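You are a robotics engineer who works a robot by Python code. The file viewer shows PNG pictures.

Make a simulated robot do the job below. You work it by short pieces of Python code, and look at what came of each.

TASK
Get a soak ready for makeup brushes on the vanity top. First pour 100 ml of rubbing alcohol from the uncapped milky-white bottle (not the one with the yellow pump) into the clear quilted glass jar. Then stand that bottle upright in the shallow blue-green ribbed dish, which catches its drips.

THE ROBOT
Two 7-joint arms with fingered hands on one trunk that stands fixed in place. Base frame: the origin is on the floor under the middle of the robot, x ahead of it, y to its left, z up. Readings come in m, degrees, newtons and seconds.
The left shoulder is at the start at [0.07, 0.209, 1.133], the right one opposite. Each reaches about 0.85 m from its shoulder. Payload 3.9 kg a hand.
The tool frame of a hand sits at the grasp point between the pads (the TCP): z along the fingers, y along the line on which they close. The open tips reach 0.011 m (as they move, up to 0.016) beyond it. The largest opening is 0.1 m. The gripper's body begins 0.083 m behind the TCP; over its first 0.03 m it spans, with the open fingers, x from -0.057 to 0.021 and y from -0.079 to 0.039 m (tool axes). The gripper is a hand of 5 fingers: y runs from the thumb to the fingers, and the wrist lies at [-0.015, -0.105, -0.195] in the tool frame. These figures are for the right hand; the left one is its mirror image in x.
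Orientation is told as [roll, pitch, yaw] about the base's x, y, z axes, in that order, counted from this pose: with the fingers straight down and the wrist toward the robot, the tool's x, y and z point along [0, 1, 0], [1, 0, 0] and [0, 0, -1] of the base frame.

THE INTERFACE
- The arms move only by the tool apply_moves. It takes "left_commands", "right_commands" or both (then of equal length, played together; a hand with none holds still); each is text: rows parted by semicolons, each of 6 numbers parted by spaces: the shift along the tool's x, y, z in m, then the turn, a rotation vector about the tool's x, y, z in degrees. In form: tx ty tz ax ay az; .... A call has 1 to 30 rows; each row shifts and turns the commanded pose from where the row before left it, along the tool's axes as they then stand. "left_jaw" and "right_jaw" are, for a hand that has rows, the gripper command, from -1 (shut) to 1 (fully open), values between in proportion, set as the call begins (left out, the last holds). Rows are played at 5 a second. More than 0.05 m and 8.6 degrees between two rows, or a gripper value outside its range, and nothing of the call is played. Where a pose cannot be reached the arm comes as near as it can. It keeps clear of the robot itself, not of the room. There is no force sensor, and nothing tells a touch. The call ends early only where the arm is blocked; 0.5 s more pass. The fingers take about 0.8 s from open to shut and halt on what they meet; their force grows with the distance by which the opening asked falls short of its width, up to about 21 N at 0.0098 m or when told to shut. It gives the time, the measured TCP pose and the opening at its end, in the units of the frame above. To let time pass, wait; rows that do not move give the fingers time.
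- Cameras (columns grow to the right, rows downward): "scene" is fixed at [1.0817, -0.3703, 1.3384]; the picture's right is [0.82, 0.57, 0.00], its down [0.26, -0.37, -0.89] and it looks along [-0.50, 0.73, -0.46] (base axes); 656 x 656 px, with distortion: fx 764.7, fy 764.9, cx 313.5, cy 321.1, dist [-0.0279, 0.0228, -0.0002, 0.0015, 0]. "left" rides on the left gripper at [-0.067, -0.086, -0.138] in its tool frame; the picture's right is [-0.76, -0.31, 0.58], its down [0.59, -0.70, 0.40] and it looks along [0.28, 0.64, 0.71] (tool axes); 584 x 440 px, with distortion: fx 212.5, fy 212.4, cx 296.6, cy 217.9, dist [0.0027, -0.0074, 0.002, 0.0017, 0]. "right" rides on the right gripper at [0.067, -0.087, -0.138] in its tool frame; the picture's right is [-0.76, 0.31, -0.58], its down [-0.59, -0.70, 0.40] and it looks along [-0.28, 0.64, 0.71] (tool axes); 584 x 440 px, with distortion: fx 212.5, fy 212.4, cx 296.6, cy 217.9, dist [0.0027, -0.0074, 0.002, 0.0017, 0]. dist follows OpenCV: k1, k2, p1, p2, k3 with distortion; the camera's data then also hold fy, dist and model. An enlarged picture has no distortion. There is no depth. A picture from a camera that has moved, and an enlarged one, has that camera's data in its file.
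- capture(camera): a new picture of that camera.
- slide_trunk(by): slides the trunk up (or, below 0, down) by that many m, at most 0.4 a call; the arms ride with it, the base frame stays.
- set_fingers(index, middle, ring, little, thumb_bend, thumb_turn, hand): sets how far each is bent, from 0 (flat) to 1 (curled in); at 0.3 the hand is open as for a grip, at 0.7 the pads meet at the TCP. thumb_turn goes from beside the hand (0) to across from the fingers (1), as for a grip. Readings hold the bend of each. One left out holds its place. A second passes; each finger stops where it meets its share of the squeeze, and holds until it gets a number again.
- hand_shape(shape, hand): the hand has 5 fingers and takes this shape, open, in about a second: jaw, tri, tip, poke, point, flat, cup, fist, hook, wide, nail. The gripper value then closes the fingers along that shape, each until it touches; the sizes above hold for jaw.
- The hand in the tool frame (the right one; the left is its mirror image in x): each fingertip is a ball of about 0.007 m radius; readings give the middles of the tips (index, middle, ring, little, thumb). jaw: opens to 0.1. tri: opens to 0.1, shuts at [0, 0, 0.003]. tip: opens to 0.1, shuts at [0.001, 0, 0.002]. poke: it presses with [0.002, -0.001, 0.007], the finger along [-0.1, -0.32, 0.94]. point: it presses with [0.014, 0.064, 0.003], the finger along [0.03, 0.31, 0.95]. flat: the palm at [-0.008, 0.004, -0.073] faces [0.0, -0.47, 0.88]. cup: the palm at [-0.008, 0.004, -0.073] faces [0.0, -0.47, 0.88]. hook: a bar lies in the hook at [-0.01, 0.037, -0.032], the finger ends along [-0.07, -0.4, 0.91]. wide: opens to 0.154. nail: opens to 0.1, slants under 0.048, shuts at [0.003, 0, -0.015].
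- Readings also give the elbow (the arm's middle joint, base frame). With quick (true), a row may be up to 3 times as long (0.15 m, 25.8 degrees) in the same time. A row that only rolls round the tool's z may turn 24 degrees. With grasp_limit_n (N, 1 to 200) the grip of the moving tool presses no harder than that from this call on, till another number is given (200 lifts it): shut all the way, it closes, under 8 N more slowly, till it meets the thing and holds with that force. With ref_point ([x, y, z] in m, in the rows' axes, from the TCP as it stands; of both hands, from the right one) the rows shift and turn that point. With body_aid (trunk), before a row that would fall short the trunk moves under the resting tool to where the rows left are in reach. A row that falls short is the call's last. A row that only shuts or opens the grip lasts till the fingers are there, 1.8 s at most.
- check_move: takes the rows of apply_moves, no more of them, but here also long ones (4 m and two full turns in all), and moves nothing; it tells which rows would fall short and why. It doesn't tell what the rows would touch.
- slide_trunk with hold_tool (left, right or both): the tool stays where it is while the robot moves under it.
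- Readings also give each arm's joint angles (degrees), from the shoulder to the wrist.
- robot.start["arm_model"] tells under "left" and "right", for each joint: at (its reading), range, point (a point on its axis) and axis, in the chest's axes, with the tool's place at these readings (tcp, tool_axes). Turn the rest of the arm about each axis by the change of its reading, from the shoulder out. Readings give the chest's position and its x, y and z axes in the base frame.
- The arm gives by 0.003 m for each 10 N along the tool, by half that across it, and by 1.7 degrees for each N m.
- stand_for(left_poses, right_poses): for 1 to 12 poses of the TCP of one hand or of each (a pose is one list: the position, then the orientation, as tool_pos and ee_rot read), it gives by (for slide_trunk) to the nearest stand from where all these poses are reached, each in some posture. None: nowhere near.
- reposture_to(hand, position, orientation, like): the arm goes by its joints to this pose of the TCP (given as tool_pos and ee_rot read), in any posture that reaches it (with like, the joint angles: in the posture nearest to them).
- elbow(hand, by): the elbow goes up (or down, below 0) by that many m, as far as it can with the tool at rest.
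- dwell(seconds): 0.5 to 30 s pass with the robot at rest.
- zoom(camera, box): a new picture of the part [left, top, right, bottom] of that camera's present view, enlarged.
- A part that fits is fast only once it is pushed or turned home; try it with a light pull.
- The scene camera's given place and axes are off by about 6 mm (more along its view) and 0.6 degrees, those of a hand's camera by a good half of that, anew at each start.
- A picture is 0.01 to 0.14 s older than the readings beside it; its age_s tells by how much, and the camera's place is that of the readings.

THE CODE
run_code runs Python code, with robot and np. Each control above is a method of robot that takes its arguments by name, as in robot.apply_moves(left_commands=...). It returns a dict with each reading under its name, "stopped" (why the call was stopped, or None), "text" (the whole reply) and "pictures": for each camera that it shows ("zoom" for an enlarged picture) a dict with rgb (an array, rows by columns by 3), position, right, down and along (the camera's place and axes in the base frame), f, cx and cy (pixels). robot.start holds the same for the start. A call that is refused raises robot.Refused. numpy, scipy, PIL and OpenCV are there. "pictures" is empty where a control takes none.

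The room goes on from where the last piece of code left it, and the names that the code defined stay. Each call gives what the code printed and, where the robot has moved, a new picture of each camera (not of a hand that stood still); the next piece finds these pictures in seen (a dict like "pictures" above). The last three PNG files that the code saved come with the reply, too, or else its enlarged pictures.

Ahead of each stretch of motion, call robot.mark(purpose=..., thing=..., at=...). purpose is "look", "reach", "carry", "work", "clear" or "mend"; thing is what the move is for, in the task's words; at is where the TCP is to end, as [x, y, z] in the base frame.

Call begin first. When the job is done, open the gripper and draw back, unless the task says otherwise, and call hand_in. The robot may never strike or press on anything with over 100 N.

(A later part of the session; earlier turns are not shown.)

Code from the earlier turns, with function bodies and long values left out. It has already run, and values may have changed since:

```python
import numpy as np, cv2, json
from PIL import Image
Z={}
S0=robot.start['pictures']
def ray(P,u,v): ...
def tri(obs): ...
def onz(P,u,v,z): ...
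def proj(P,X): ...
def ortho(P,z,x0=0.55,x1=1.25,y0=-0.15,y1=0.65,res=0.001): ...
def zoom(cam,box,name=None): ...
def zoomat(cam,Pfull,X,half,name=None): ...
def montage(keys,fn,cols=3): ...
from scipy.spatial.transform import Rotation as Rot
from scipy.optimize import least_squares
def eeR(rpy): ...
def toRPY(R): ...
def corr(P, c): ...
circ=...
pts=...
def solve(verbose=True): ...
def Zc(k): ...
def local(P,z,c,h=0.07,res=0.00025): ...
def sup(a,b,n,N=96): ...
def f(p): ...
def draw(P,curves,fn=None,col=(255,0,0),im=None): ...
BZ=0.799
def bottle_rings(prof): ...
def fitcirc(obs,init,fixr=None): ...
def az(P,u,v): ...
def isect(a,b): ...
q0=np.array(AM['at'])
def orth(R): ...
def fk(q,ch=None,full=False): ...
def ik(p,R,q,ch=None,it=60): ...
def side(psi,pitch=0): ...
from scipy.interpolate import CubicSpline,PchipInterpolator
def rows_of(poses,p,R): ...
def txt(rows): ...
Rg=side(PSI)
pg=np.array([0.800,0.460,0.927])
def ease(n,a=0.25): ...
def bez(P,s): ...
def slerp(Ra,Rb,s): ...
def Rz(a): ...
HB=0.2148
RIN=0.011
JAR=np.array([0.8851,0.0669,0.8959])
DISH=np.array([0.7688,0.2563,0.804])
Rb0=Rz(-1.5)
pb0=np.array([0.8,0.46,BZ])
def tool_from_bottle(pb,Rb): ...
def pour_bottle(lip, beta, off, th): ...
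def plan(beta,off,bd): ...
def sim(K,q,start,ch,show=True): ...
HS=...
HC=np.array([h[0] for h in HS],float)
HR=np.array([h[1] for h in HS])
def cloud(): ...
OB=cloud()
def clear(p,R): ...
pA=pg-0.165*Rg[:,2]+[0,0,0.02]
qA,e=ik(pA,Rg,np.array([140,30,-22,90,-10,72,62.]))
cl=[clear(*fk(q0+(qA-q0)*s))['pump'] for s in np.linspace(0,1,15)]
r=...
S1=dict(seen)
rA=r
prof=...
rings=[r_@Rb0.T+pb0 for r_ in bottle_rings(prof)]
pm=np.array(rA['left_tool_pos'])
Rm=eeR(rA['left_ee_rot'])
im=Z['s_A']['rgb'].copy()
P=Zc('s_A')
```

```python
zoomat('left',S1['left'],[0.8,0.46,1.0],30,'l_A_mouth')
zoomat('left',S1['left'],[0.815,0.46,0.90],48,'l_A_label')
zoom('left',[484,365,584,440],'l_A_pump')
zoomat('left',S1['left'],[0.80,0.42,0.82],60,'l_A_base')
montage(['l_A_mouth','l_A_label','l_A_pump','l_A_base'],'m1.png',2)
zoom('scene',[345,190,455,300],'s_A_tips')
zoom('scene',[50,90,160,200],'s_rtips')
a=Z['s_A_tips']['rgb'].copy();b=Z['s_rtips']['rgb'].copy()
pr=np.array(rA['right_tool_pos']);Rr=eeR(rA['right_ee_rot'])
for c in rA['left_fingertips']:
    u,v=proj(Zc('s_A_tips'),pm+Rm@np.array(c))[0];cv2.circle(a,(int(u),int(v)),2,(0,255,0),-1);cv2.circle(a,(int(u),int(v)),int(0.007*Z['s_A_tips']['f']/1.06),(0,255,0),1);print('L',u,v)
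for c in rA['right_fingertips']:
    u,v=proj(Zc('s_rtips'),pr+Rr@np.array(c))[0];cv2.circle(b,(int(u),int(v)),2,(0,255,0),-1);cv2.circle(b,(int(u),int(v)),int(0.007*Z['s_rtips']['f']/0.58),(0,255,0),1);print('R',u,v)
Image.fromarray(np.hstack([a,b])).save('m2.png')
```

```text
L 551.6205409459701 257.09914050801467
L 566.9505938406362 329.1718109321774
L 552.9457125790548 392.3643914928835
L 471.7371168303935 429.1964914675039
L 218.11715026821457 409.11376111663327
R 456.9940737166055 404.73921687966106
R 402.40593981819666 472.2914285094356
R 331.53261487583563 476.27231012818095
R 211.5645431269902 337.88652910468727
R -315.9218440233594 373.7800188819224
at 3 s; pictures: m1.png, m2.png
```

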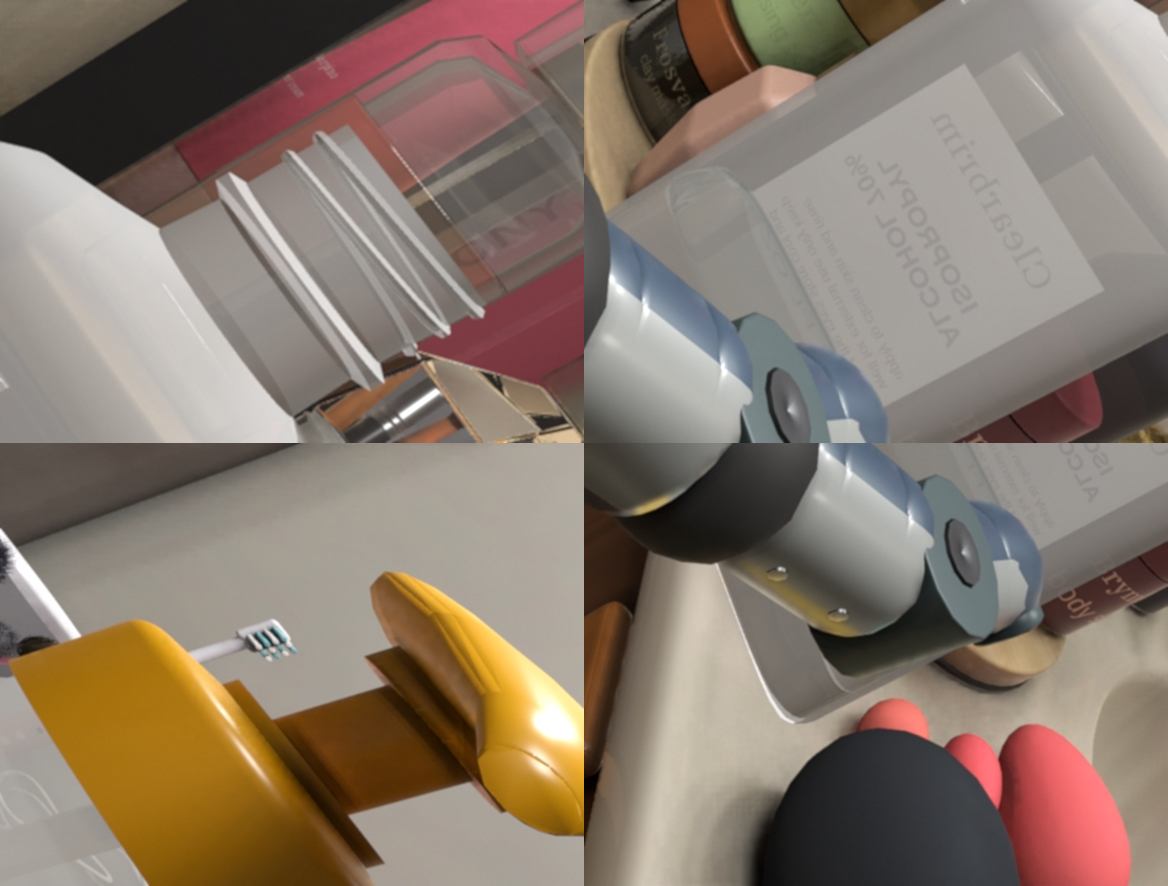

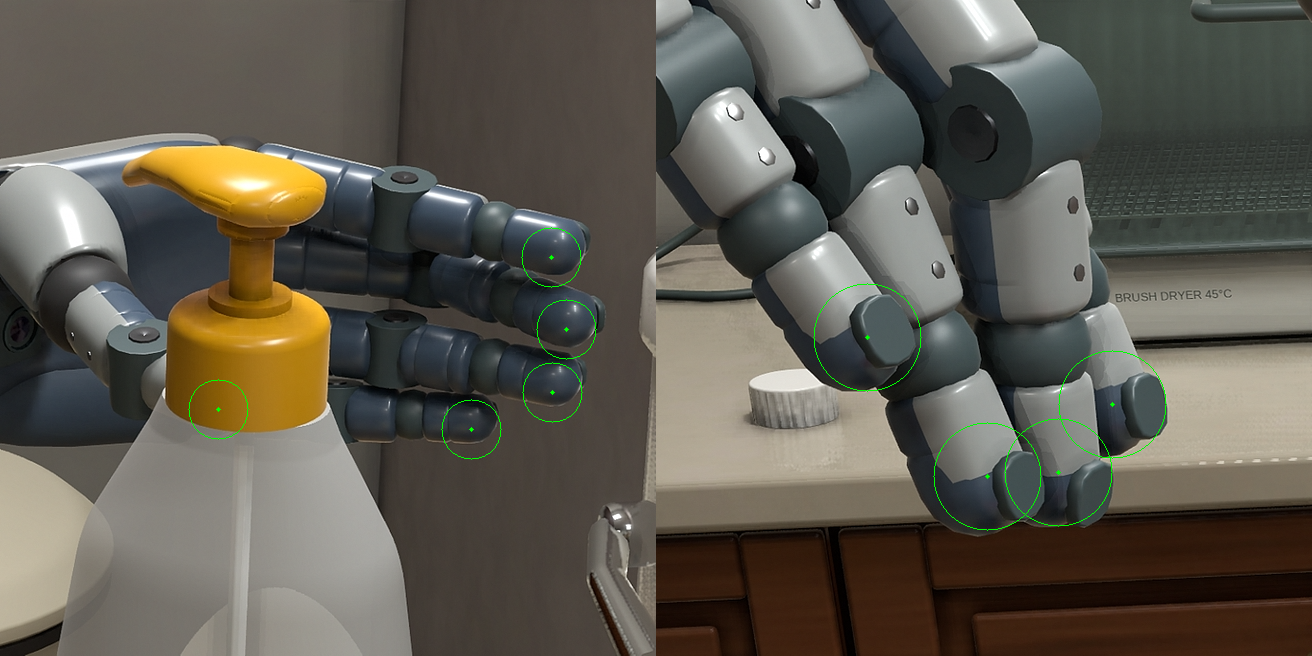

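```python
pts['mouthc']=[('s_f_mouth',351.5,300),('r_f_mouth',317,255),('l_f_mouth',298.5,243.5),('l_A_mouth',416,216)]
pts['labTL']=[('s_bt',371,546),('l_f_mouth',535,290),('l_A_label',519,290)]
pts['labTR']=[('s_bt',482,445),('l_f_mouth',360,372),('r_bt',302,215),('l_A_label',381,65)]
pts['stem']=[('s_f_pump',374,368),('r_f_pump',427,343),('l_A_pump',310,324)]
pts['ptip']=[('s_f_pump',253,258),('r_f_pump',139,201),('l_f_pump',277,343),('l_A_pump',532,347)]
known=[('s_A_tips',pm+Rm@np.array(c),uv) for c,uv in zip(rA['left_fingertips'],[(549,247),(565,319),(551,382),(471,420)])]
known+=[('s_rtips',pr+Rr@np.array(c),uv) for c,uv in zip(rA['right_fingertips'],[(455,402),(401,472),(329,479),(209,337)])]
def solve(verbose=True):
    cn=list(circ);pn=list(pts)
    x0=[np.zeros(18)]
    init={'mouth':[0.798,0.457,1.017,0.014],'jar':[0.882,0.068,0.897,0.031],'dish':[0.765,0.256,0.832,0.06],'floor':[0.765,0.256,0.80,0.045]}
    for n in cn:x0.append(init[n])
    for n in pn:x0.append(tri([(Z[k],u,v) for k,u,v in pts[n]])[0])
    x0=np.concatenate(x0)
    ci={'s':0,'r':6,'l':12}
    def f(x):
        r=[]
        r+=list(x[0:6]/np.array([.004,.004,.007,.007,.007,.007]))
        r+=list(x[6:12]/np.array([.002,.002,.003,.004,.004,.004]))
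        r+=list(x[12:18]/np.array([.002,.002,.003,.004,.004,.004]))
        i=18;cache={}
        def Q_(k):
            if k not in cache: cache[k]=corr(Z[k],x[ci[k[0]]:ci[k[0]]+6])
            return cache[k]
        for n in cn:
            c=x[i:i+4];i+=4
            for k,ps in circ[n]:
                for u,v in ps:
                    X=onz(Q_(k),u,v,c[2]);r.append((np.hypot(*(X[:2]-c[:2]))-c[3])/0.0007)
        r+=list((x[26:28]-x[30:32])/0.0003)
        for n in pn:
            X=x[i:i+3];i+=3
            for k,u,v in pts[n]:
                o,d=ray(Q_(k),u,v);r+=list(((X-o)-d*((X-o)@d))/0.001)
        for k,X,(u,v) in known:
            o,d=ray(Q_(k),u,v);r+=list(((X-o)-d*((X-o)@d))/0.002)
        return np.array(r)
    s=least_squares(f,x0,loss='soft_l1');x=s.x
    print('cost',s.cost,'cams',x[:18].reshape(3,6));i=18;out={}
    for n in cn:print(n,x[i:i+4]);out[n]=x[i:i+4];i+=4
    for n in pn:print(n,x[i:i+3]);out[n]=x[i:i+3];i+=3
    if verbose:print(np.round(f(x),1))
    return x,out
xs,FIT=solve()
C={'s':xs[0:6],'r':xs[6:12],'l':xs[12:18]}
```

```text
cost 13.27404733152814 cams [[-0.001   0.0014  0.0043 -0.0078  0.0011  0.0038]
 [-0.0002 -0.     -0.0023 -0.      0.0014  0.0008]
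 [-0.0006 -0.0016  0.0033  0.004   0.004  -0.0014]]
mouth [0.8011 0.4584 1.0135 0.0133]
jar [0.885  0.0662 0.8962 0.0305]
dish [0.7695 0.2553 0.8305 0.0581]
floor [0.7695 0.2553 0.803  0.0444]
tube [0.6888 0.3492 0.8165]
ptip [0.6541 0.3617 1.0307]
stem [0.6886 0.349  1.017 ]
pink [0.8679 0.3541 0.8185]
straw [0.8976 0.4602 0.9775]
mouthc [0.8008 0.4579 1.0138]
labTL [0.8281 0.4283 0.9372]
labTR [0.8304 0.4858 0.9378]
[-0.2  0.4  0.6 -1.1  0.2  0.5 -0.1 -0.  -0.8 -0.   0.4  0.2 -0.3 -0.8
  1.1  1.   1.  -0.3 -0.1 -0.1 -0.4 -0.5 -0.4  0.4  0.6 -0.5 -0.3  0.8
  0.7 -0.3 -0.2  0.   0.5 -0.3 -0.3  0.7 -0.1  0.1  0.5 -0.2 -0.6  0.3
 -0.1  0.4 -0.9 -1.6  0.9 -0.5  1.4 -0.1  0.6 -0.4  0.2  0.2  0.2  0.2
 -0.4  0.1  0.  -0.2 -0.4 -0.1 -0.2  0.2  0.3 -0.1 -0.2 -0.3  0.1 -0.2
  0.3 -0.  -0.   0.1 -0.  -0.4 -0.3 -0.2  0.2 -0.1 -0.   0.2  0.5  0.2
  0.9  1.1  1.3 -0.8  0.  -0.5  0.1 -0.4 -0.  -0.2 -0.3 -0.4 -0.2  0.
  0.3  0.2 -0.   0.1  0.  -0.  -0.4  0.3  0.5  0.5  0.3 -0.2  0.1 -0.7
 -0.2 -0.6 -0.1 -0.1 -0.1  0.1  0.   0.1  0.   0.1  0.  -0.5 -0.1  0.1
  0.3 -0.1  0.1  0.2 -0.3  0.1  0.   0.6 -0.3 -0.2 -0.1 -0.1  0.2 -0.
  0.2 -0.   0.2 -0.1  0.1  0.2  0.3 -0.5  0.3 -0.3  0.3 -0.5 -0.3  0.1
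  0.   0.3  0.1 -0.2 -0.5  0.  -0.2 -0.5  0.1 -0.2 -0.6 -0.1 -0.3 -0.4
  0.  -0.  -0.1 -0.  -0.  -0.   0.   0.1  0.1  0.   0.  -0.1]
at 3 s; pictures: none, as the robot has not moved
```

```python
HR[11]=0.036;HR[12]=0.037;HR[13]=0.047
JAR=np.array([0.885,0.0662,0.8962]);DISH=np.array([0.7695,0.2553,0.804]);pb0=np.array([0.801,0.458,BZ]);Rb0=Rz(-2.2)
OB=cloud()
cmd=[pA.copy(),Rg.copy()]
Rg=side(-12.5);pg=np.array([0.801,0.458,0.927])-0.002*Rg[:,2]
LAST={}
def go(poses,jaw=None,**kw):
    rows=rows_of(poses,*cmd)
    assert np.linalg.norm(rows[:,:3],axis=1).max()<0.05 and np.linalg.norm(rows[:,3:],axis=1).max()<8.6
    if jaw is not None: kw['left_jaw']=jaw
    r=robot.apply_moves(left_commands=txt(rows),**kw)
    cmd[0],cmd[1]=poses[-1][0].copy(),poses[-1][1].copy()
    pm=np.array(r['left_tool_pos']);Rm=eeR(r['left_ee_rot'])
    print('t',r['time'],'stopped',r['stopped'],'pos',pm,'err',pm-cmd[0],np.degrees(Rot.from_matrix(Rm@cmd[1].T).as_rotvec()),'w',r['left_grip_width'],'q',r['left_joint angles'],'chest',r['chest position'])
    LAST.update(r=r,p=pm,R=Rm)
    return r
path=[(bez([cmd[0],pg-0.12*Rg[:,2]+[0,0.002,0.004],pg-0.07*Rg[:,2],pg],s),slerp(cmd[1],Rg,min(1,2*s))) for s in ease(11,0.35)]
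for p,R in path: print(p,clear(p,R))
assert min(clear(p,R)['pump'] for p,R in path)>0.012
robot.mark(purpose='reach',thing='uncapped milky-white bottle',at=[float(v) for v in pg])
r=go(path)
```

```text
[0.6445 0.5012 0.9455] {'pump': 0.067, 'sponge': 0.133, 'tray': 0.176, 'jar': 0.412, 'dish': 0.197, 'righthand': 0.448}
[0.6525 0.4982 0.9428] {'pump': 0.061, 'sponge': 0.124, 'tray': 0.168, 'jar': 0.404, 'dish': 0.19, 'righthand': 0.443}
[0.665  0.4938 0.9391] {'pump': 0.052, 'sponge': 0.112, 'tray': 0.155, 'jar': 0.393, 'dish': 0.179, 'righthand': 0.436}
[0.6821 0.4882 0.9352] {'pump': 0.042, 'sponge': 0.097, 'tray': 0.138, 'jar': 0.379, 'dish': 0.165, 'righthand': 0.426}
[0.7002 0.4828 0.9322] {'pump': 0.036, 'sponge': 0.083, 'tray': 0.119, 'jar': 0.364, 'dish': 0.152, 'righthand': 0.417}
[0.7195 0.4775 0.93  ] {'pump': 0.032, 'sponge': 0.071, 'tray': 0.099, 'jar': 0.35, 'dish': 0.141, 'righthand': 0.408}
[0.7401 0.4722 0.9284] {'pump': 0.034, 'sponge': 0.063, 'tray': 0.078, 'jar': 0.337, 'dish': 0.132, 'righthand': 0.401}
[0.7622 0.4668 0.9275] {'pump': 0.03, 'sponge': 0.06, 'tray': 0.056, 'jar': 0.323, 'dish': 0.125, 'righthand': 0.395}
[0.7802 0.4627 0.9271] {'pump': 0.026, 'sponge': 0.06, 'tray': 0.037, 'jar': 0.313, 'dish': 0.121, 'righthand': 0.39}
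[0.7927 0.4598 0.927 ] {'pump': 0.022, 'sponge': 0.057, 'tray': 0.025, 'jar': 0.307, 'dish': 0.12, 'righthand': 0.388}
[0.799  0.4584 0.927 ] {'pump': 0.018, 'sponge': 0.053, 'tray': 0.018, 'jar': 0.304, 'dish': 0.119, 'righthand': 0.387}
t 5.9 stopped None pos [0.7984 0.4587 0.927 ] err [-0.0006  0.0003  0.    ] [-0.0976  0.0217 -0.1   ] w 0.0997 q [95.0, 23.8, 5.8, 49.7, -12.2, 52.7, 67.2] chest [-0.0009, 0.0006, 1.1348]
at 6 s; pictures: scene, left
```

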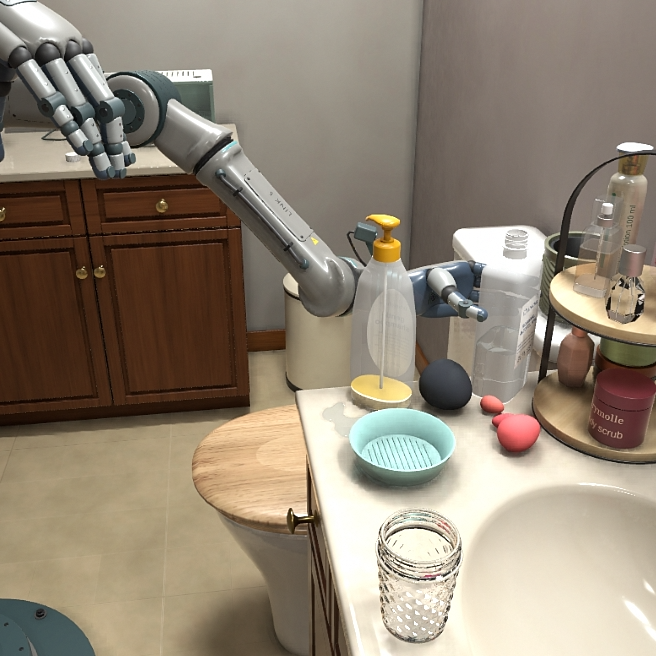

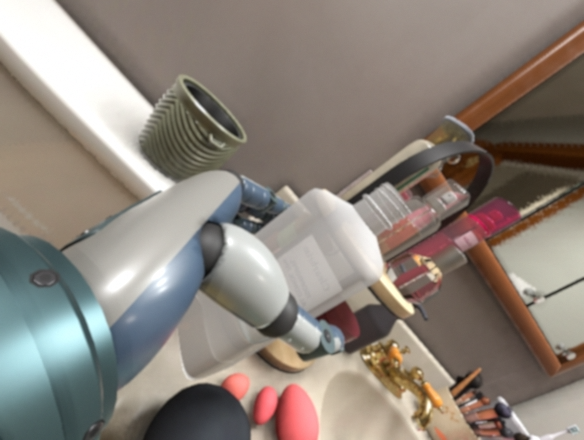

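```python
S2=dict(seen);rG=r
zoom('left',[170,170,430,390],'l_G')
zoom('scene',[430,220,570,410],'s_G')
rings=[r_@Rb0.T+pb0 for r_ in bottle_rings(prof)]
draw(Zc('l_G'),rings,'ov1.png');draw(Zc('s_G'),rings,'ov2.png')
zoomat('left',S2['left'],[0.801,0.458,1.0],42,'l_G_mouth')
Image.fromarray(Z['l_G_mouth']['rgb']).save('ov3.png')
for c in r['left_fingertips']: print(Rb0.T@(LAST['p']+LAST['R']@np.array(c)-pb0))
```

```text
[0.0071 0.0545 0.1343]
[0.0116 0.0561 0.1169]
[0.0083 0.0575 0.0996]
[-0.0132  0.0576  0.0845]
[-0.0098 -0.057   0.128 ]
at 6 s; pictures: ov1.png, ov2.png, ov3.png
```

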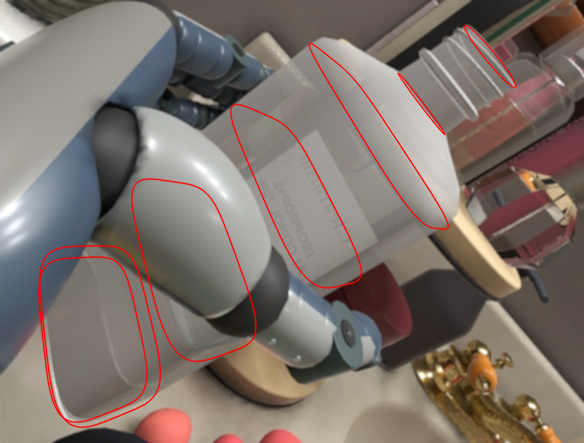

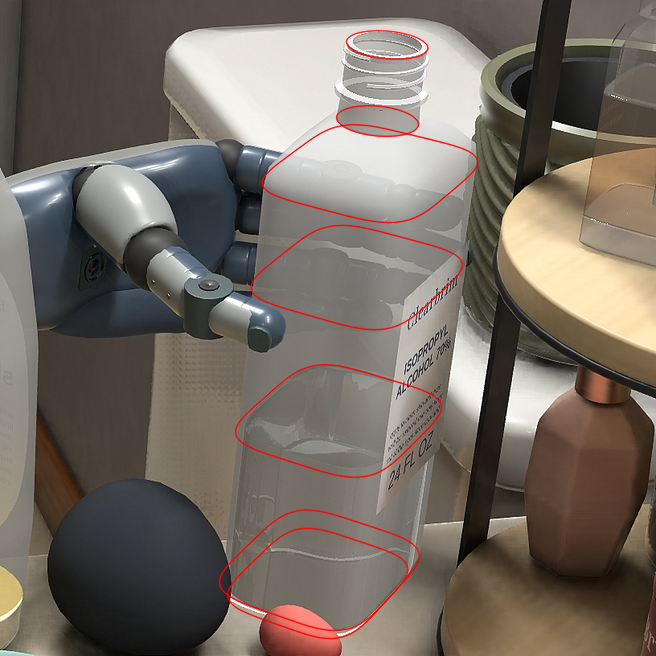

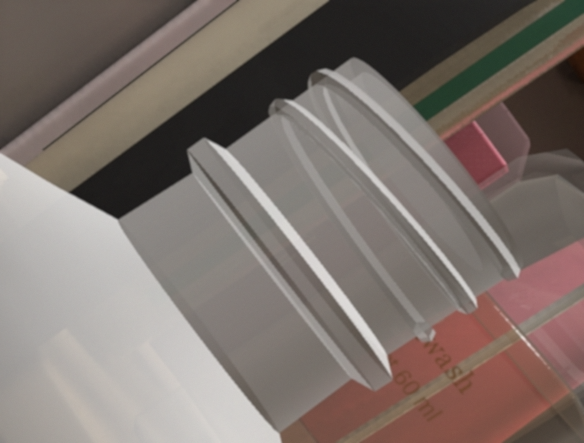

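```python
robot.mark(purpose='reach',thing='uncapped milky-white bottle',at=[float(v) for v in pg])
r=go([(cmd[0],cmd[1])],jaw=-1)
print(r['left_bend'],r['left_fingertips'])
for c in r['left_fingertips']: print(Rb0.T@(LAST['p']+LAST['R']@np.array(c)-pb0))
zoom('left',[170,170,430,390],'l_H')
zoom('scene',[430,220,570,410],'s_H')
draw(Zc('l_H'),rings,'ov1.png');draw(Zc('s_H'),rings,'ov2.png')
```

```text
t 7.6 stopped None pos [0.7982 0.4589 0.9274] err [-0.0008  0.0005  0.0004] [ 0.   0.  -0.1] w 0.0735 q [95.0, 23.8, 5.7, 49.8, -12.2, 52.8, 67.1] chest [-0.001, 0.0006, 1.1348]
[0.41, 0.41, 0.42, 0.45, 0.39, 0.99] [[-0.0058, 0.0428, 0.0033], [0.0113, 0.0439, 0.0037], [0.0268, 0.0431, -0.0005], [0.0425, 0.0408, -0.0148], [0.0002, -0.0475, 0.0027]]
[0.0081 0.0423 0.1342]
[0.0087 0.0433 0.1171]
[0.0045 0.0433 0.1016]
[-0.01    0.0436  0.0859]
[-0.0088 -0.0464  0.1282]
at 8 s; pictures: scene, left, ov1.png, ov2.png
```

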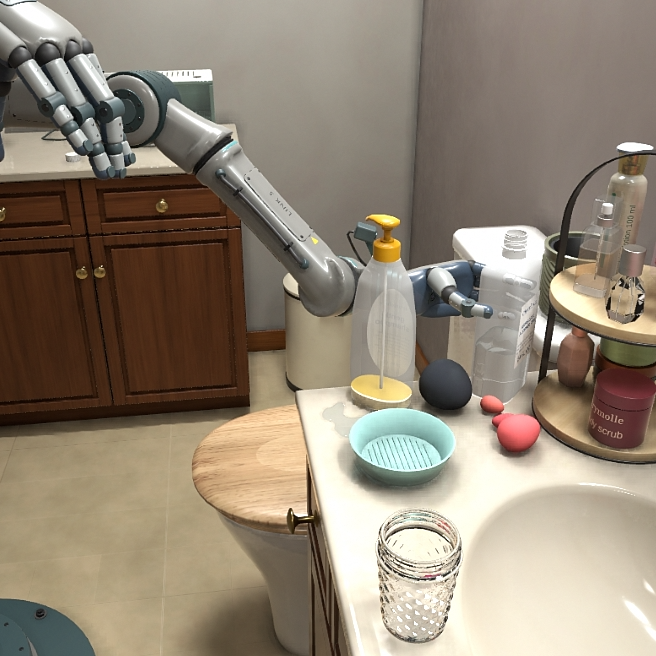

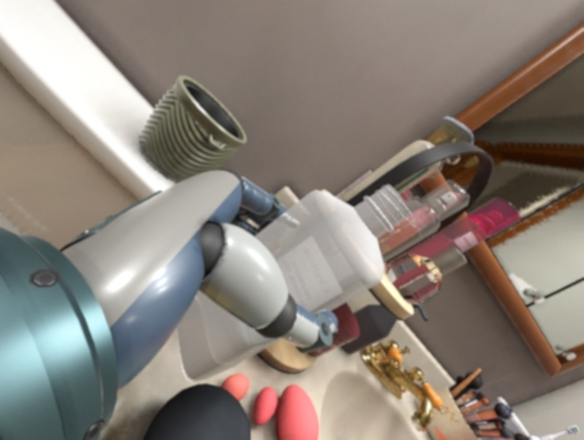

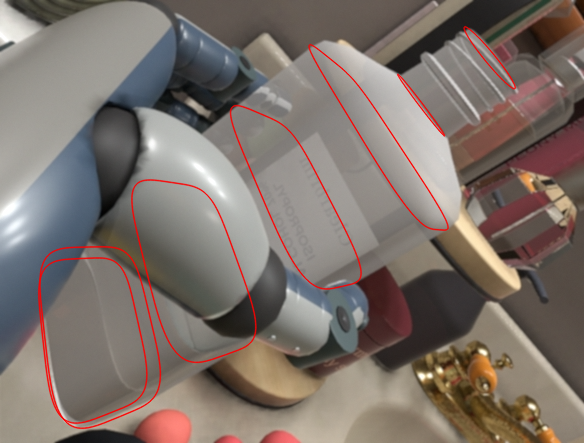

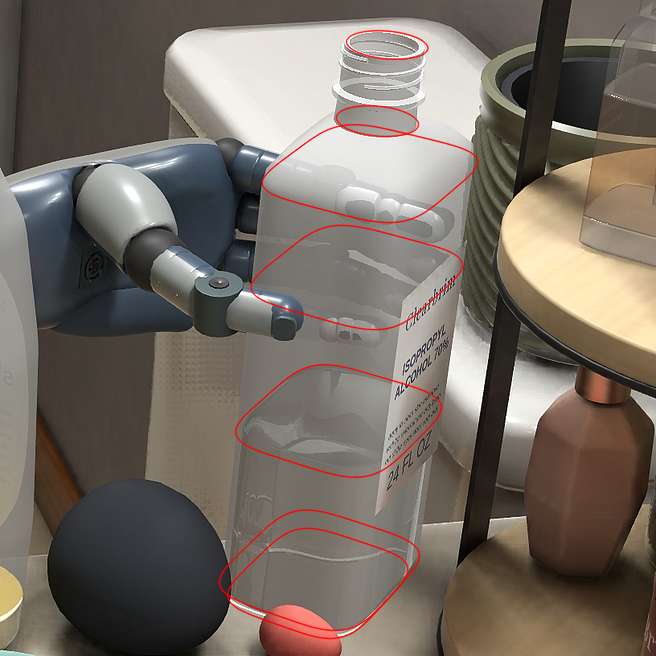

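```python
pbg=pb0+[-0.0006,-0.001,0]
Rtb=LAST['R'].T@Rb0;ptb=LAST['R'].T@(pbg-LAST['p'])
print(Rtb,ptb)
def cavity(a=0.0378,b=0.0276,hs=0.168,hn=0.187,h0=0.002,res=0.001):
    g=np.mgrid[-0.03:0.03:res,-0.04:0.04:res,h0:HB:res].reshape(3,-1).T+res/2
    s=np.clip((g[:,2]-hs)/(hn-hs),0,1);s2=s**1.5
    A=a+(RIN-a)*s2;B=b+(RIN-b)*s2;n=4.3+(2-4.3)*s2
    ch=np.clip((0.006-g[:,2])/0.006,0,1)*0.003
    m=(np.abs(g[:,0]/(B-ch))**n+np.abs(g[:,1]/(A-ch))**n)<=1
    return g[m],res**3*1e6
CAV,dv=cavity()
V0=(CAV[:,2]<0.8708-BZ).sum()*dv
print('total',len(CAV)*dv,'fill',V0)
def retained(up,head=0):
    # up: world up in the bottle frame
    lipz=HB*up[2]-RIN*np.hypot(up[0],up[1])
    return (CAV@up<lipz+head).sum()*dv
BETA,OFF=5,18
for th in range(80,104,2):
    _,Rb=pour_bottle(np.zeros(3),BETA,OFF,th);print(th,round(retained(Rb[2]),1),round(retained(Rb[2],0.002),1))
a_=np.radians(BETA-90+OFF);D=np.array([np.cos(a_),np.sin(a_),0]);U=np.cross([0,0,1],D)
LIP=JAR-0.008*D+[0,0,0.02]
BP=np.vstack(bottle_rings([(h,0.0393,0.029,4.3) for h in np.arange(0,0.171,0.017)]+[(0.18,0.028,0.022,3),(0.187,0.0137,0.0137,2),(0.197,0.0165,0.0165,2),(0.2148,0.014,0.014,2)]))[::3]
def bclear(p,R):
    X=(BP@Rtb.T+ptb)@R.T+p
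    o={k:round(float(np.linalg.norm(X[:,None]-v[None],axis=2).min()),3) for k,v in OB.items()};o['minz']=round(float(X[:,2].min()),3);return o
def Rtool(beta,th): return Rot.from_rotvec(U*np.radians(th)).as_matrix()@Rz(beta)@Rtb.T
pE,RE=tool_from_bottle(*pour_bottle(LIP+[0,0,0.045]-0.008*D,BETA,OFF,68))
print(pE)
tk=np.array([0,0.22,0.38,0.52,0.66,0.82,1.0])
W=np.array([cmd[0],[0.792,0.466,1.025],[0.784,0.458,1.125],[0.79,0.365,1.15],[0.81,0.245,1.115],[0.835,0.178,1.02],pE])
csp=CubicSpline(tk,W,bc_type='natural')
bet=PchipInterpolator([0,0.38,0.75,1],[-2.2,-2.2,BETA,BETA]);til=PchipInterpolator([0,0.5,0.66,0.82,1],[0,0,12,40,68])
dR=cmd[1]@Rtool(-2.2,0).T
path=[(csp(s),slerp(dR,np.eye(3),s)@Rtool(float(bet(s)),float(til(s)))) for s in ease(30,0.16)]
for p,R in path:
    c=clear(p,R);b=bclear(p,R);print(p,[c[k] for k in ['pump','tray','jar','righthand']],[b[k] for k in ['pump','sponge','tray','jar','minz']])
rr=rows_of(path,*cmd);print(np.linalg.norm(rr[:,:3],axis=1).round(3),np.linalg.norm(rr[:,3:],axis=1).round(1))
print(robot.check_move(left_commands=txt(rr))['text'])
K=path[3::4]+[path[-1]]+[tool_from_bottle(*pour_bottle(LIP,BETA,OFF,th)) for th in (85,95,105)]
print(robot.check_move(left_commands=txt(rows_of(K,*cmd)))['text'])
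```

```text
[[-0.     -0.     -1.    ]
 [ 0.1805  0.9836  0.    ]
 [ 0.9836 -0.1805 -0.    ]] [ 0.1284 -0.0014  0.0026]
total 703.936 fill 273.912
80 457.7 479.3
82 412.3 434.2
84 366.7 388.6
86 321.2 343.0
88 275.9 297.4
90 231.0 252.6
92 186.9 207.9
94 143.7 163.9
96 103.4 122.2
98 69.9 85.7
100 47.8 59.7
102 33.5 42.8
[0.844  0.1587 0.9413]
[0.7989 0.4585 0.9301] [0.018, 0.018, 0.304, 0.385] [0.078, 0.004, 0.013, 0.322, 0.802]
[0.7985 0.4588 0.936 ] [0.017, 0.019, 0.306, 0.383] [0.078, 0.003, 0.013, 0.322, 0.808]
[0.798  0.4591 0.9449] [0.014, 0.02, 0.308, 0.38] [0.078, 0.004, 0.014, 0.323, 0.817]
[0.7972 0.4598 0.9573] [0.013, 0.021, 0.311, 0.375] [0.078, 0.003, 0.014, 0.324, 0.829]
[0.7962 0.4608 0.973 ] [0.014, 0.022, 0.316, 0.37] [0.078, 0.007, 0.015, 0.325, 0.845]
[0.7949 0.4622 0.9906] [0.019, 0.024, 0.322, 0.366] [0.078, 0.018, 0.016, 0.327, 0.862]
[0.7932 0.4643 1.0107] [0.032, 0.026, 0.33, 0.362] [0.078, 0.035, 0.017, 0.329, 0.882]
[0.7912 0.4671 1.0337] [0.032, 0.029, 0.342, 0.36] [0.079, 0.055, 0.019, 0.333, 0.905]
[0.7889 0.4698 1.0592] [0.035, 0.032, 0.355, 0.358] [0.08, 0.08, 0.021, 0.339, 0.931]
[0.7866 0.4703 1.0849] [0.043, 0.039, 0.369, 0.351] [0.082, 0.104, 0.023, 0.345, 0.957]
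[0.7849 0.4664 1.1085] [0.052, 0.047, 0.378, 0.342] [0.082, 0.127, 0.025, 0.346, 0.98]
[0.7839 0.4558 1.1276] [0.059, 0.057, 0.381, 0.328] [0.081, 0.144, 0.028, 0.342, 0.999]
[0.7842 0.4374 1.1406] [0.06, 0.055, 0.375, 0.307] [0.072, 0.157, 0.035, 0.329, 1.012]
[0.7856 0.4123 1.148 ] [0.06, 0.055, 0.361, 0.279] [0.061, 0.165, 0.051, 0.309, 1.02]
[0.7882 0.3822 1.1504] [0.06, 0.058, 0.342, 0.245] [0.057, 0.167, 0.063, 0.283, 1.022]
[0.7919 0.3489 1.1487] [0.056, 0.067, 0.318, 0.209] [0.059, 0.166, 0.077, 0.255, 1.02]
[0.7968 0.3143 1.143 ] [0.049, 0.081, 0.291, 0.172] [0.062, 0.164, 0.09, 0.226, 1.012]
[0.8024 0.2807 1.1331] [0.048, 0.1, 0.261, 0.139] [0.07, 0.163, 0.102, 0.199, 1.0]
[0.8087 0.2506 1.1186] [0.056, 0.119, 0.231, 0.111] [0.077, 0.162, 0.112, 0.172, 0.984]
[0.8152 0.2259 1.0994] [0.068, 0.135, 0.199, 0.084] [0.082, 0.159, 0.12, 0.15, 0.964]
[0.8218 0.2068 1.0769] [0.08, 0.148, 0.166, 0.073] [0.085, 0.152, 0.124, 0.137, 0.941]
[0.8279 0.1923 1.0528] [0.092, 0.157, 0.134, 0.079] [0.085, 0.144, 0.125, 0.126, 0.92]
[0.8332 0.1816 1.0292] [0.104, 0.161, 0.104, 0.094] [0.084, 0.137, 0.125, 0.111, 0.9]
[0.8372 0.1737 1.0079] [0.113, 0.161, 0.079, 0.113] [0.084, 0.131, 0.125, 0.094, 0.884]
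[0.84   0.1681 0.9892] [0.121, 0.162, 0.06, 0.132] [0.083, 0.127, 0.126, 0.078, 0.873]
[0.8418 0.1641 0.9727] [0.125, 0.164, 0.047, 0.152] [0.082, 0.124, 0.126, 0.061, 0.864]
[0.8429 0.1616 0.9599] [0.128, 0.167, 0.041, 0.168] [0.082, 0.121, 0.125, 0.047, 0.858]
[0.8435 0.1601 0.9506] [0.131, 0.168, 0.04, 0.181] [0.082, 0.117, 0.125, 0.035, 0.855]
[0.8438 0.1591 0.9445] [0.133, 0.17, 0.04, 0.189] [0.082, 0.115, 0.125, 0.028, 0.853]
[0.844  0.1587 0.9413] [0.134, 0.171, 0.039, 0.193] [0.082, 0.114, 0.125, 0.024, 0.852]
[0.003 0.006 0.009 0.012 0.016 0.018 0.02  0.023 0.026 0.026 0.024 0.022
 0.023 0.026 0.03  0.034 0.035 0.035 0.034 0.032 0.03  0.029 0.026 0.023
 0.02  0.017 0.013 0.009 0.006 0.003] [0.  0.  0.  0.  0.  0.  0.  0.  0.  0.  0.  0.  0.3 0.6 0.9 1.4 2.8 3.7
 4.1 4.8 6.6 7.5 7.3 6.4 6.1 6.  4.9 3.7 2.4 1.2]
every row is in reach
left fingertips at the last pose, as now bent (base frame): [[0.862, 0.175, 0.977], [0.857, 0.19, 0.971], [0.848, 0.203, 0.966], [0.828, 0.213, 0.965], [0.832, 0.136, 0.902]]
every row is in reach
left fingertips at the last pose, as now bent (base frame): [[0.876, 0.142, 0.985], [0.871, 0.157, 0.989], [0.862, 0.17, 0.995], [0.843, 0.177, 1.005], [0.827, 0.149, 0.911]]
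at 8 s; pictures: scene
```

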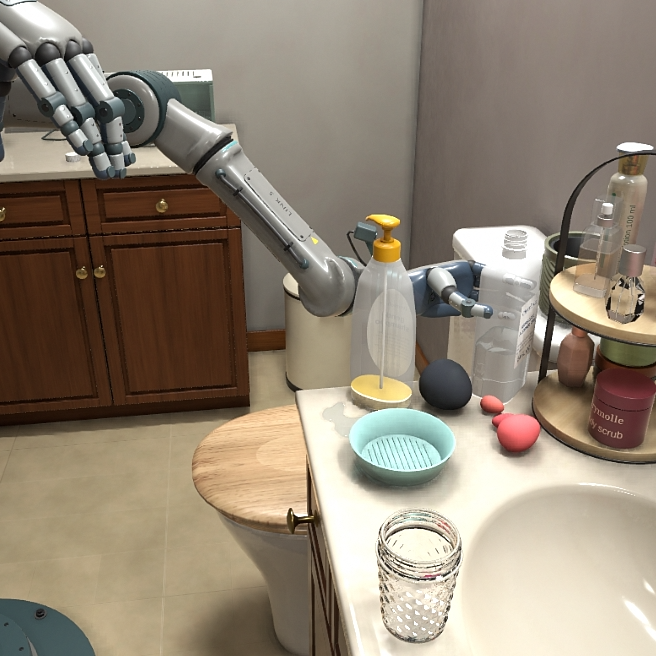

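```python
tk=np.array([0,0.11,0.23,0.38,0.52,0.66,0.82,1.0])
W=np.array([cmd[0],[0.7965,0.4665,0.968],[0.791,0.472,1.03],[0.784,0.458,1.125],[0.79,0.365,1.15],[0.81,0.245,1.115],[0.835,0.178,1.02],pE])
csp=CubicSpline(tk,W,bc_type='natural')
path=[(csp(s),slerp(dR,np.eye(3),s)@Rtool(float(bet(s)),float(til(s)))) for s in ease(30,0.16)]
cs=[clear(p,R) for p,R in path];bs=[bclear(p,R) for p,R in path]
print({k:min(c[k] for c in cs) for k in cs[0]},{k:min(c[k] for c in bs) for k in bs[0]})
assert min(c['pump'] for c in cs)>0.016
robot.mark(purpose='carry',thing='uncapped milky-white bottle',at=[float(v) for v in pE])
r=go(path)
print(r['left_fingertips'])
```

```text
{'pump': 0.017, 'sponge': 0.055, 'tray': 0.019, 'jar': 0.039, 'dish': 0.089, 'righthand': 0.073} {'pump': 0.057, 'sponge': 0.004, 'tray': 0.013, 'jar': 0.024, 'dish': 0.027, 'righthand': 0.22, 'minz': 0.802}
t 14.3 stopped None pos [0.8448 0.1582 0.9403] err [ 0.0008 -0.0005 -0.001 ] [-0.0018 -0.1036  0.06  ] w 0.0667 q [91.4, -15.3, -7.6, 37.5, 36.8, 64.7, -30.4] chest [-0.0006, -0.0004, 1.1317]
[[-0.004, 0.0408, 0.0034], [0.0114, 0.0409, 0.0044], [0.0276, 0.0399, 0.0001], [0.0425, 0.0449, -0.0164], [0.0001, -0.0455, 0.0041]]
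at 14 s; pictures: scene, left
```

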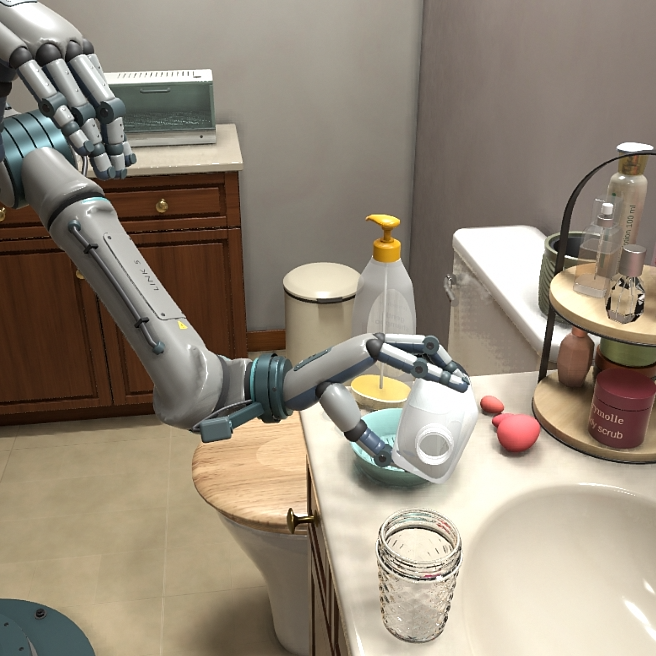

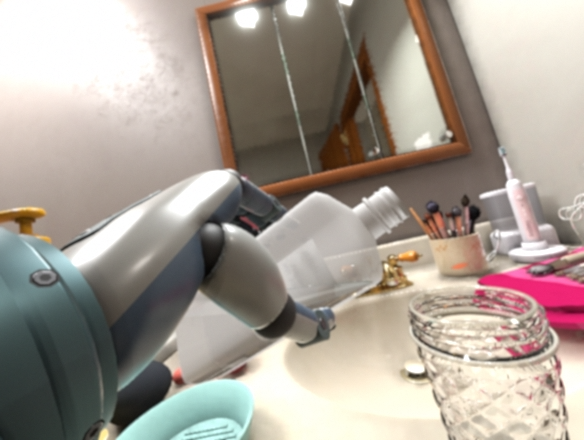

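```python
S3=dict(seen);r3=r
def bpose(): return LAST['p']+LAST['R']@ptb,LAST['R']@Rtb
def brings():
    p,R=bpose();return [r_@R.T+p for r_ in bottle_rings(prof)]
def hring(c,rad,z):
    t=np.linspace(0,2*np.pi,64,endpoint=False);return np.c_[c[0]+rad*np.cos(t),c[1]+rad*np.sin(t),np.full(64,z)]
zoom('left',[170,170,430,390],'l_T')
zoom('scene',[350,350,510,510],'s_T')
zoom('left',[370,250,584,440],'l_Tjar')
zoom('right',[170,110,330,250],'r_T')
Image.fromarray(np.hstack([draw(Zc('l_T'),brings()),draw(Zc('l_Tjar'),[hring(JAR,0.0305,JAR[2])])])).save('ov1.png')
draw(Zc('s_T'),brings(),'ov2.png');draw(Zc('r_T'),brings(),'ov3.png')
```

```text
at 14 s; pictures: ov1.png, ov2.png, ov3.png
```

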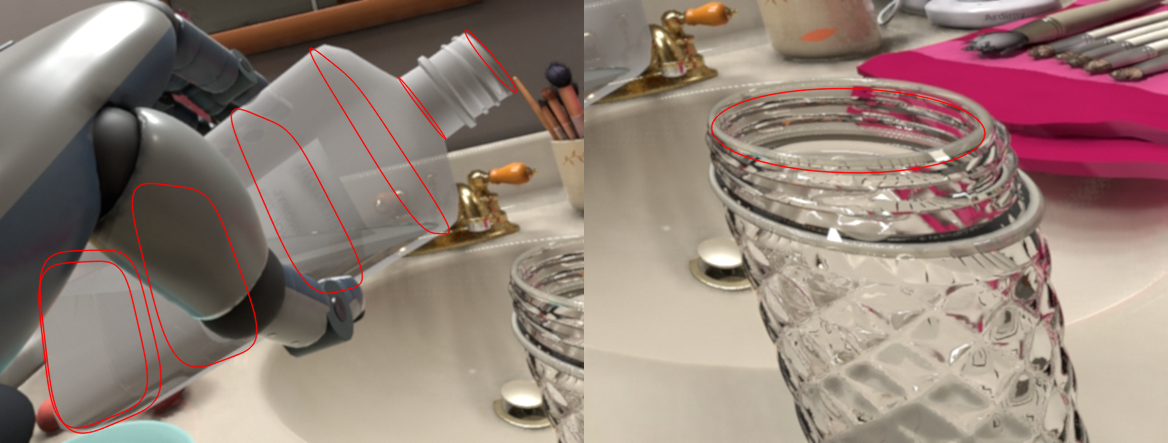

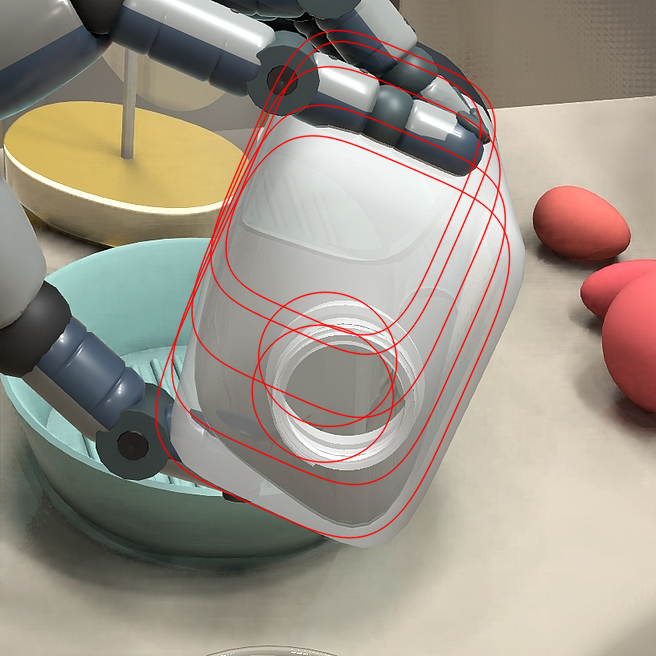

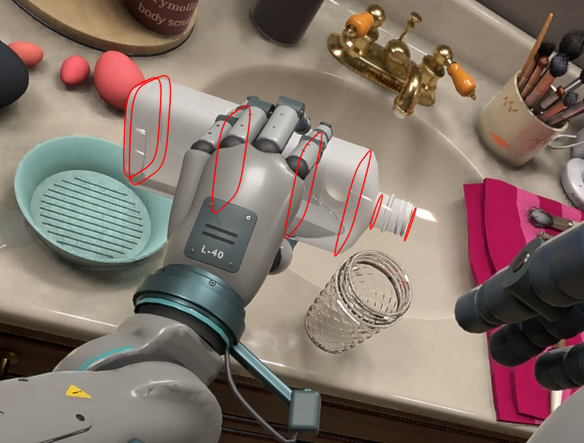

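```python
pB,RB=bpose();mouth=pB+RB@[0,0,HB]
zoomat('left',S3['left'],pB+RB@[0,0,HB-0.014],42,'l_T_mouth')
zoomat('right',S0['right'],pB+RB@[0,0,HB-0.025],22,'r_T_mouth')
zoomat('left',S3['left'],pB+RB@[0.02,0,0.12],55,'l_T_label')
zoom('left',[150,290,290,400],'l_T_base')
montage(['l_T_mouth','r_T_mouth','l_T_label','l_T_base'],'m1.png',2)
zoom('scene',[378,375,488,485],'s_T_mouth')
Image.fromarray(Z['s_T_mouth']['rgb']).save('m2.png')
zoom('scene',[345,500,495,650],'s_jar0')
zoomat('right',S0['right'],JAR-[0,0,0.045],30,'r_jar0')
Image.fromarray(np.hstack([Z['s_jar0']['rgb'],np.pad(Z['r_jar0']['rgb'],((0,213),(0,0),(0,0)))])).save('m3.png')
```

```text
at 14 s; pictures: m1.png, m2.png, m3.png
```

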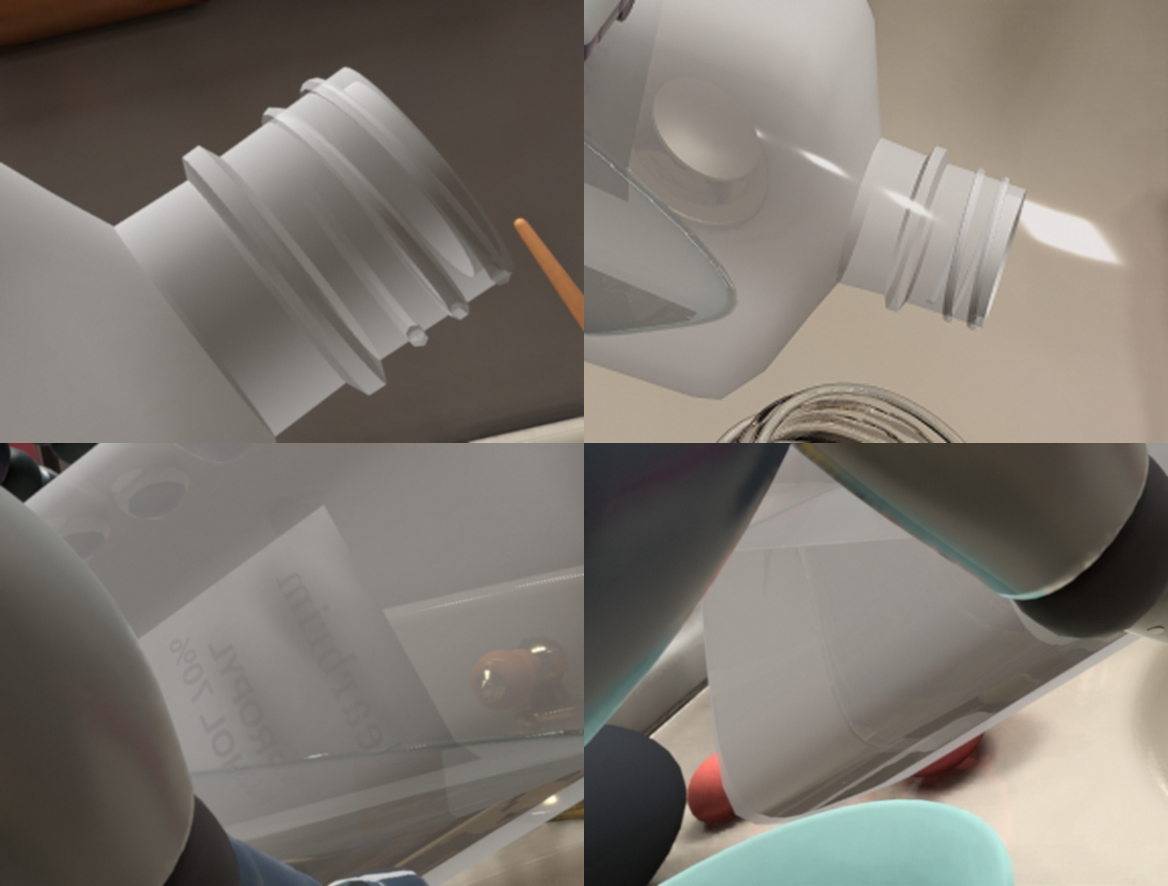

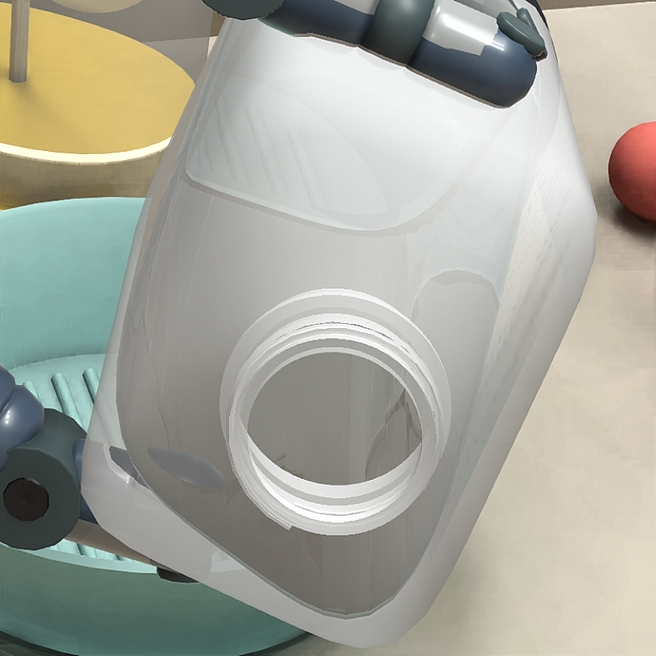

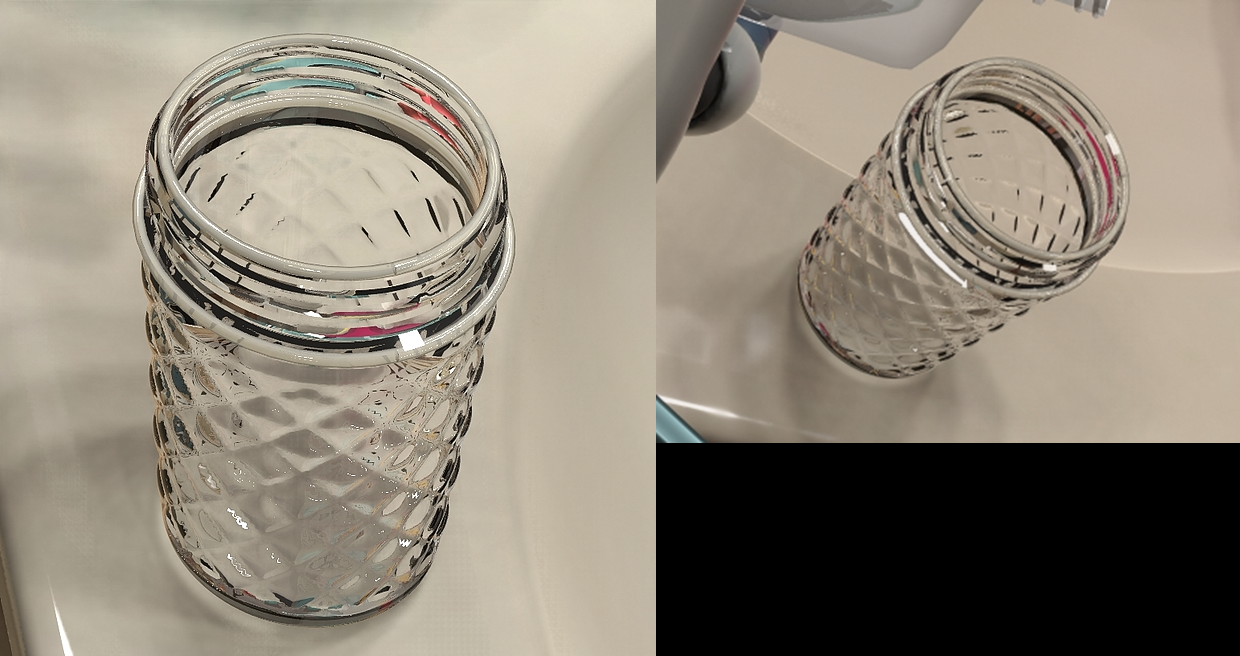

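```python
labTL=Rb0.T@(FIT['labTL']-pb0);labTR=Rb0.T@(FIT['labTR']-pb0);print(labTL,labTR)
def fitpose(obs,p0,R0,sp=0.004,sr=0.03):
    c=np.array([0,0,0.128])
    def pose(x):
        R=R0@Rot.from_rotvec(x[3:]).as_matrix();return p0+R0@(c+x[:3])-R@c,R
    def f(x):
        p,R=pose(x);r=list(x[:3]/sp)+list(x[3:]/sr)
        for k,Xb,u,v,s in obs:
            o,d=ray(Zc(k),u,v);X=p+R@np.array(Xb);r+=list(((X-o)-d*((X-o)@d))/s)
        return r
    s=least_squares(f,np.zeros(6));print('d',s.x[:3],np.degrees(s.x[3:]),np.round(s.fun[6:],1));return pose(s.x)
obs=[('s_T_mouth',[0,0,HB],334,437,0.001),('l_T_mouth',[0,0,HB],429,171,0.0006),('r_T_mouth',[0,0,HB],419,255,0.001),
     ('l_T_label',labTR,325,62,0.0007),('l_T_label',labTL,456,301,0.001)]
pB2,RB2=fitpose(obs,*bpose())
print(tri([(Zc(k),u,v) for k,X,u,v,s in obs[:3]]),mouth)
prof2=[(0,0.036,0.026,4.3),(0.006,0.0393,0.029,4.3),(0.171,0.0393,0.029,4.3),(0.187,0.0137,0.0137,2),(0.2148,0.0134,0.0134,2)]
rg=[r_@RB2.T+pB2 for r_ in bottle_rings(prof2)]
Image.fromarray(np.hstack([draw(Zc('l_T'),rg),draw(Zc('r_T'),rg)])).save('ov1.png')
draw(Zc('s_T'),rg,'ov2.png')
jr=[hring(JAR,0.0305,JAR[2]),hring(JAR,0.0345,0.878),hring(JAR,0.033,0.865),hring(JAR,0.031,0.835),hring(JAR,0.0285,0.80)]
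Image.fromarray(np.hstack([draw(Zc('s_jar0'),jr),np.pad(draw(Zc('r_jar0'),jr),((0,213),(0,0),(0,0)))])).save('ov3.png')
```

```text
[ 0.0282 -0.0286  0.1382] [0.0283 0.0289 0.1388]
d [ 0.0027  0.003  -0.001 ] [ 1.2438  1.2281 -0.7472] [-0.   0.8  0.9 -0.4  1.3 -0.3  0.6 -1.   0.6  0.3 -0.4  3.7 -0.6 -1.6
 -6.3]
(array([0.8817, 0.0867, 0.9692]), [0.0007, 0.001, 0.0012]) [0.878  0.0843 0.9705]
at 14 s; pictures: ov1.png, ov2.png, ov3.png
```

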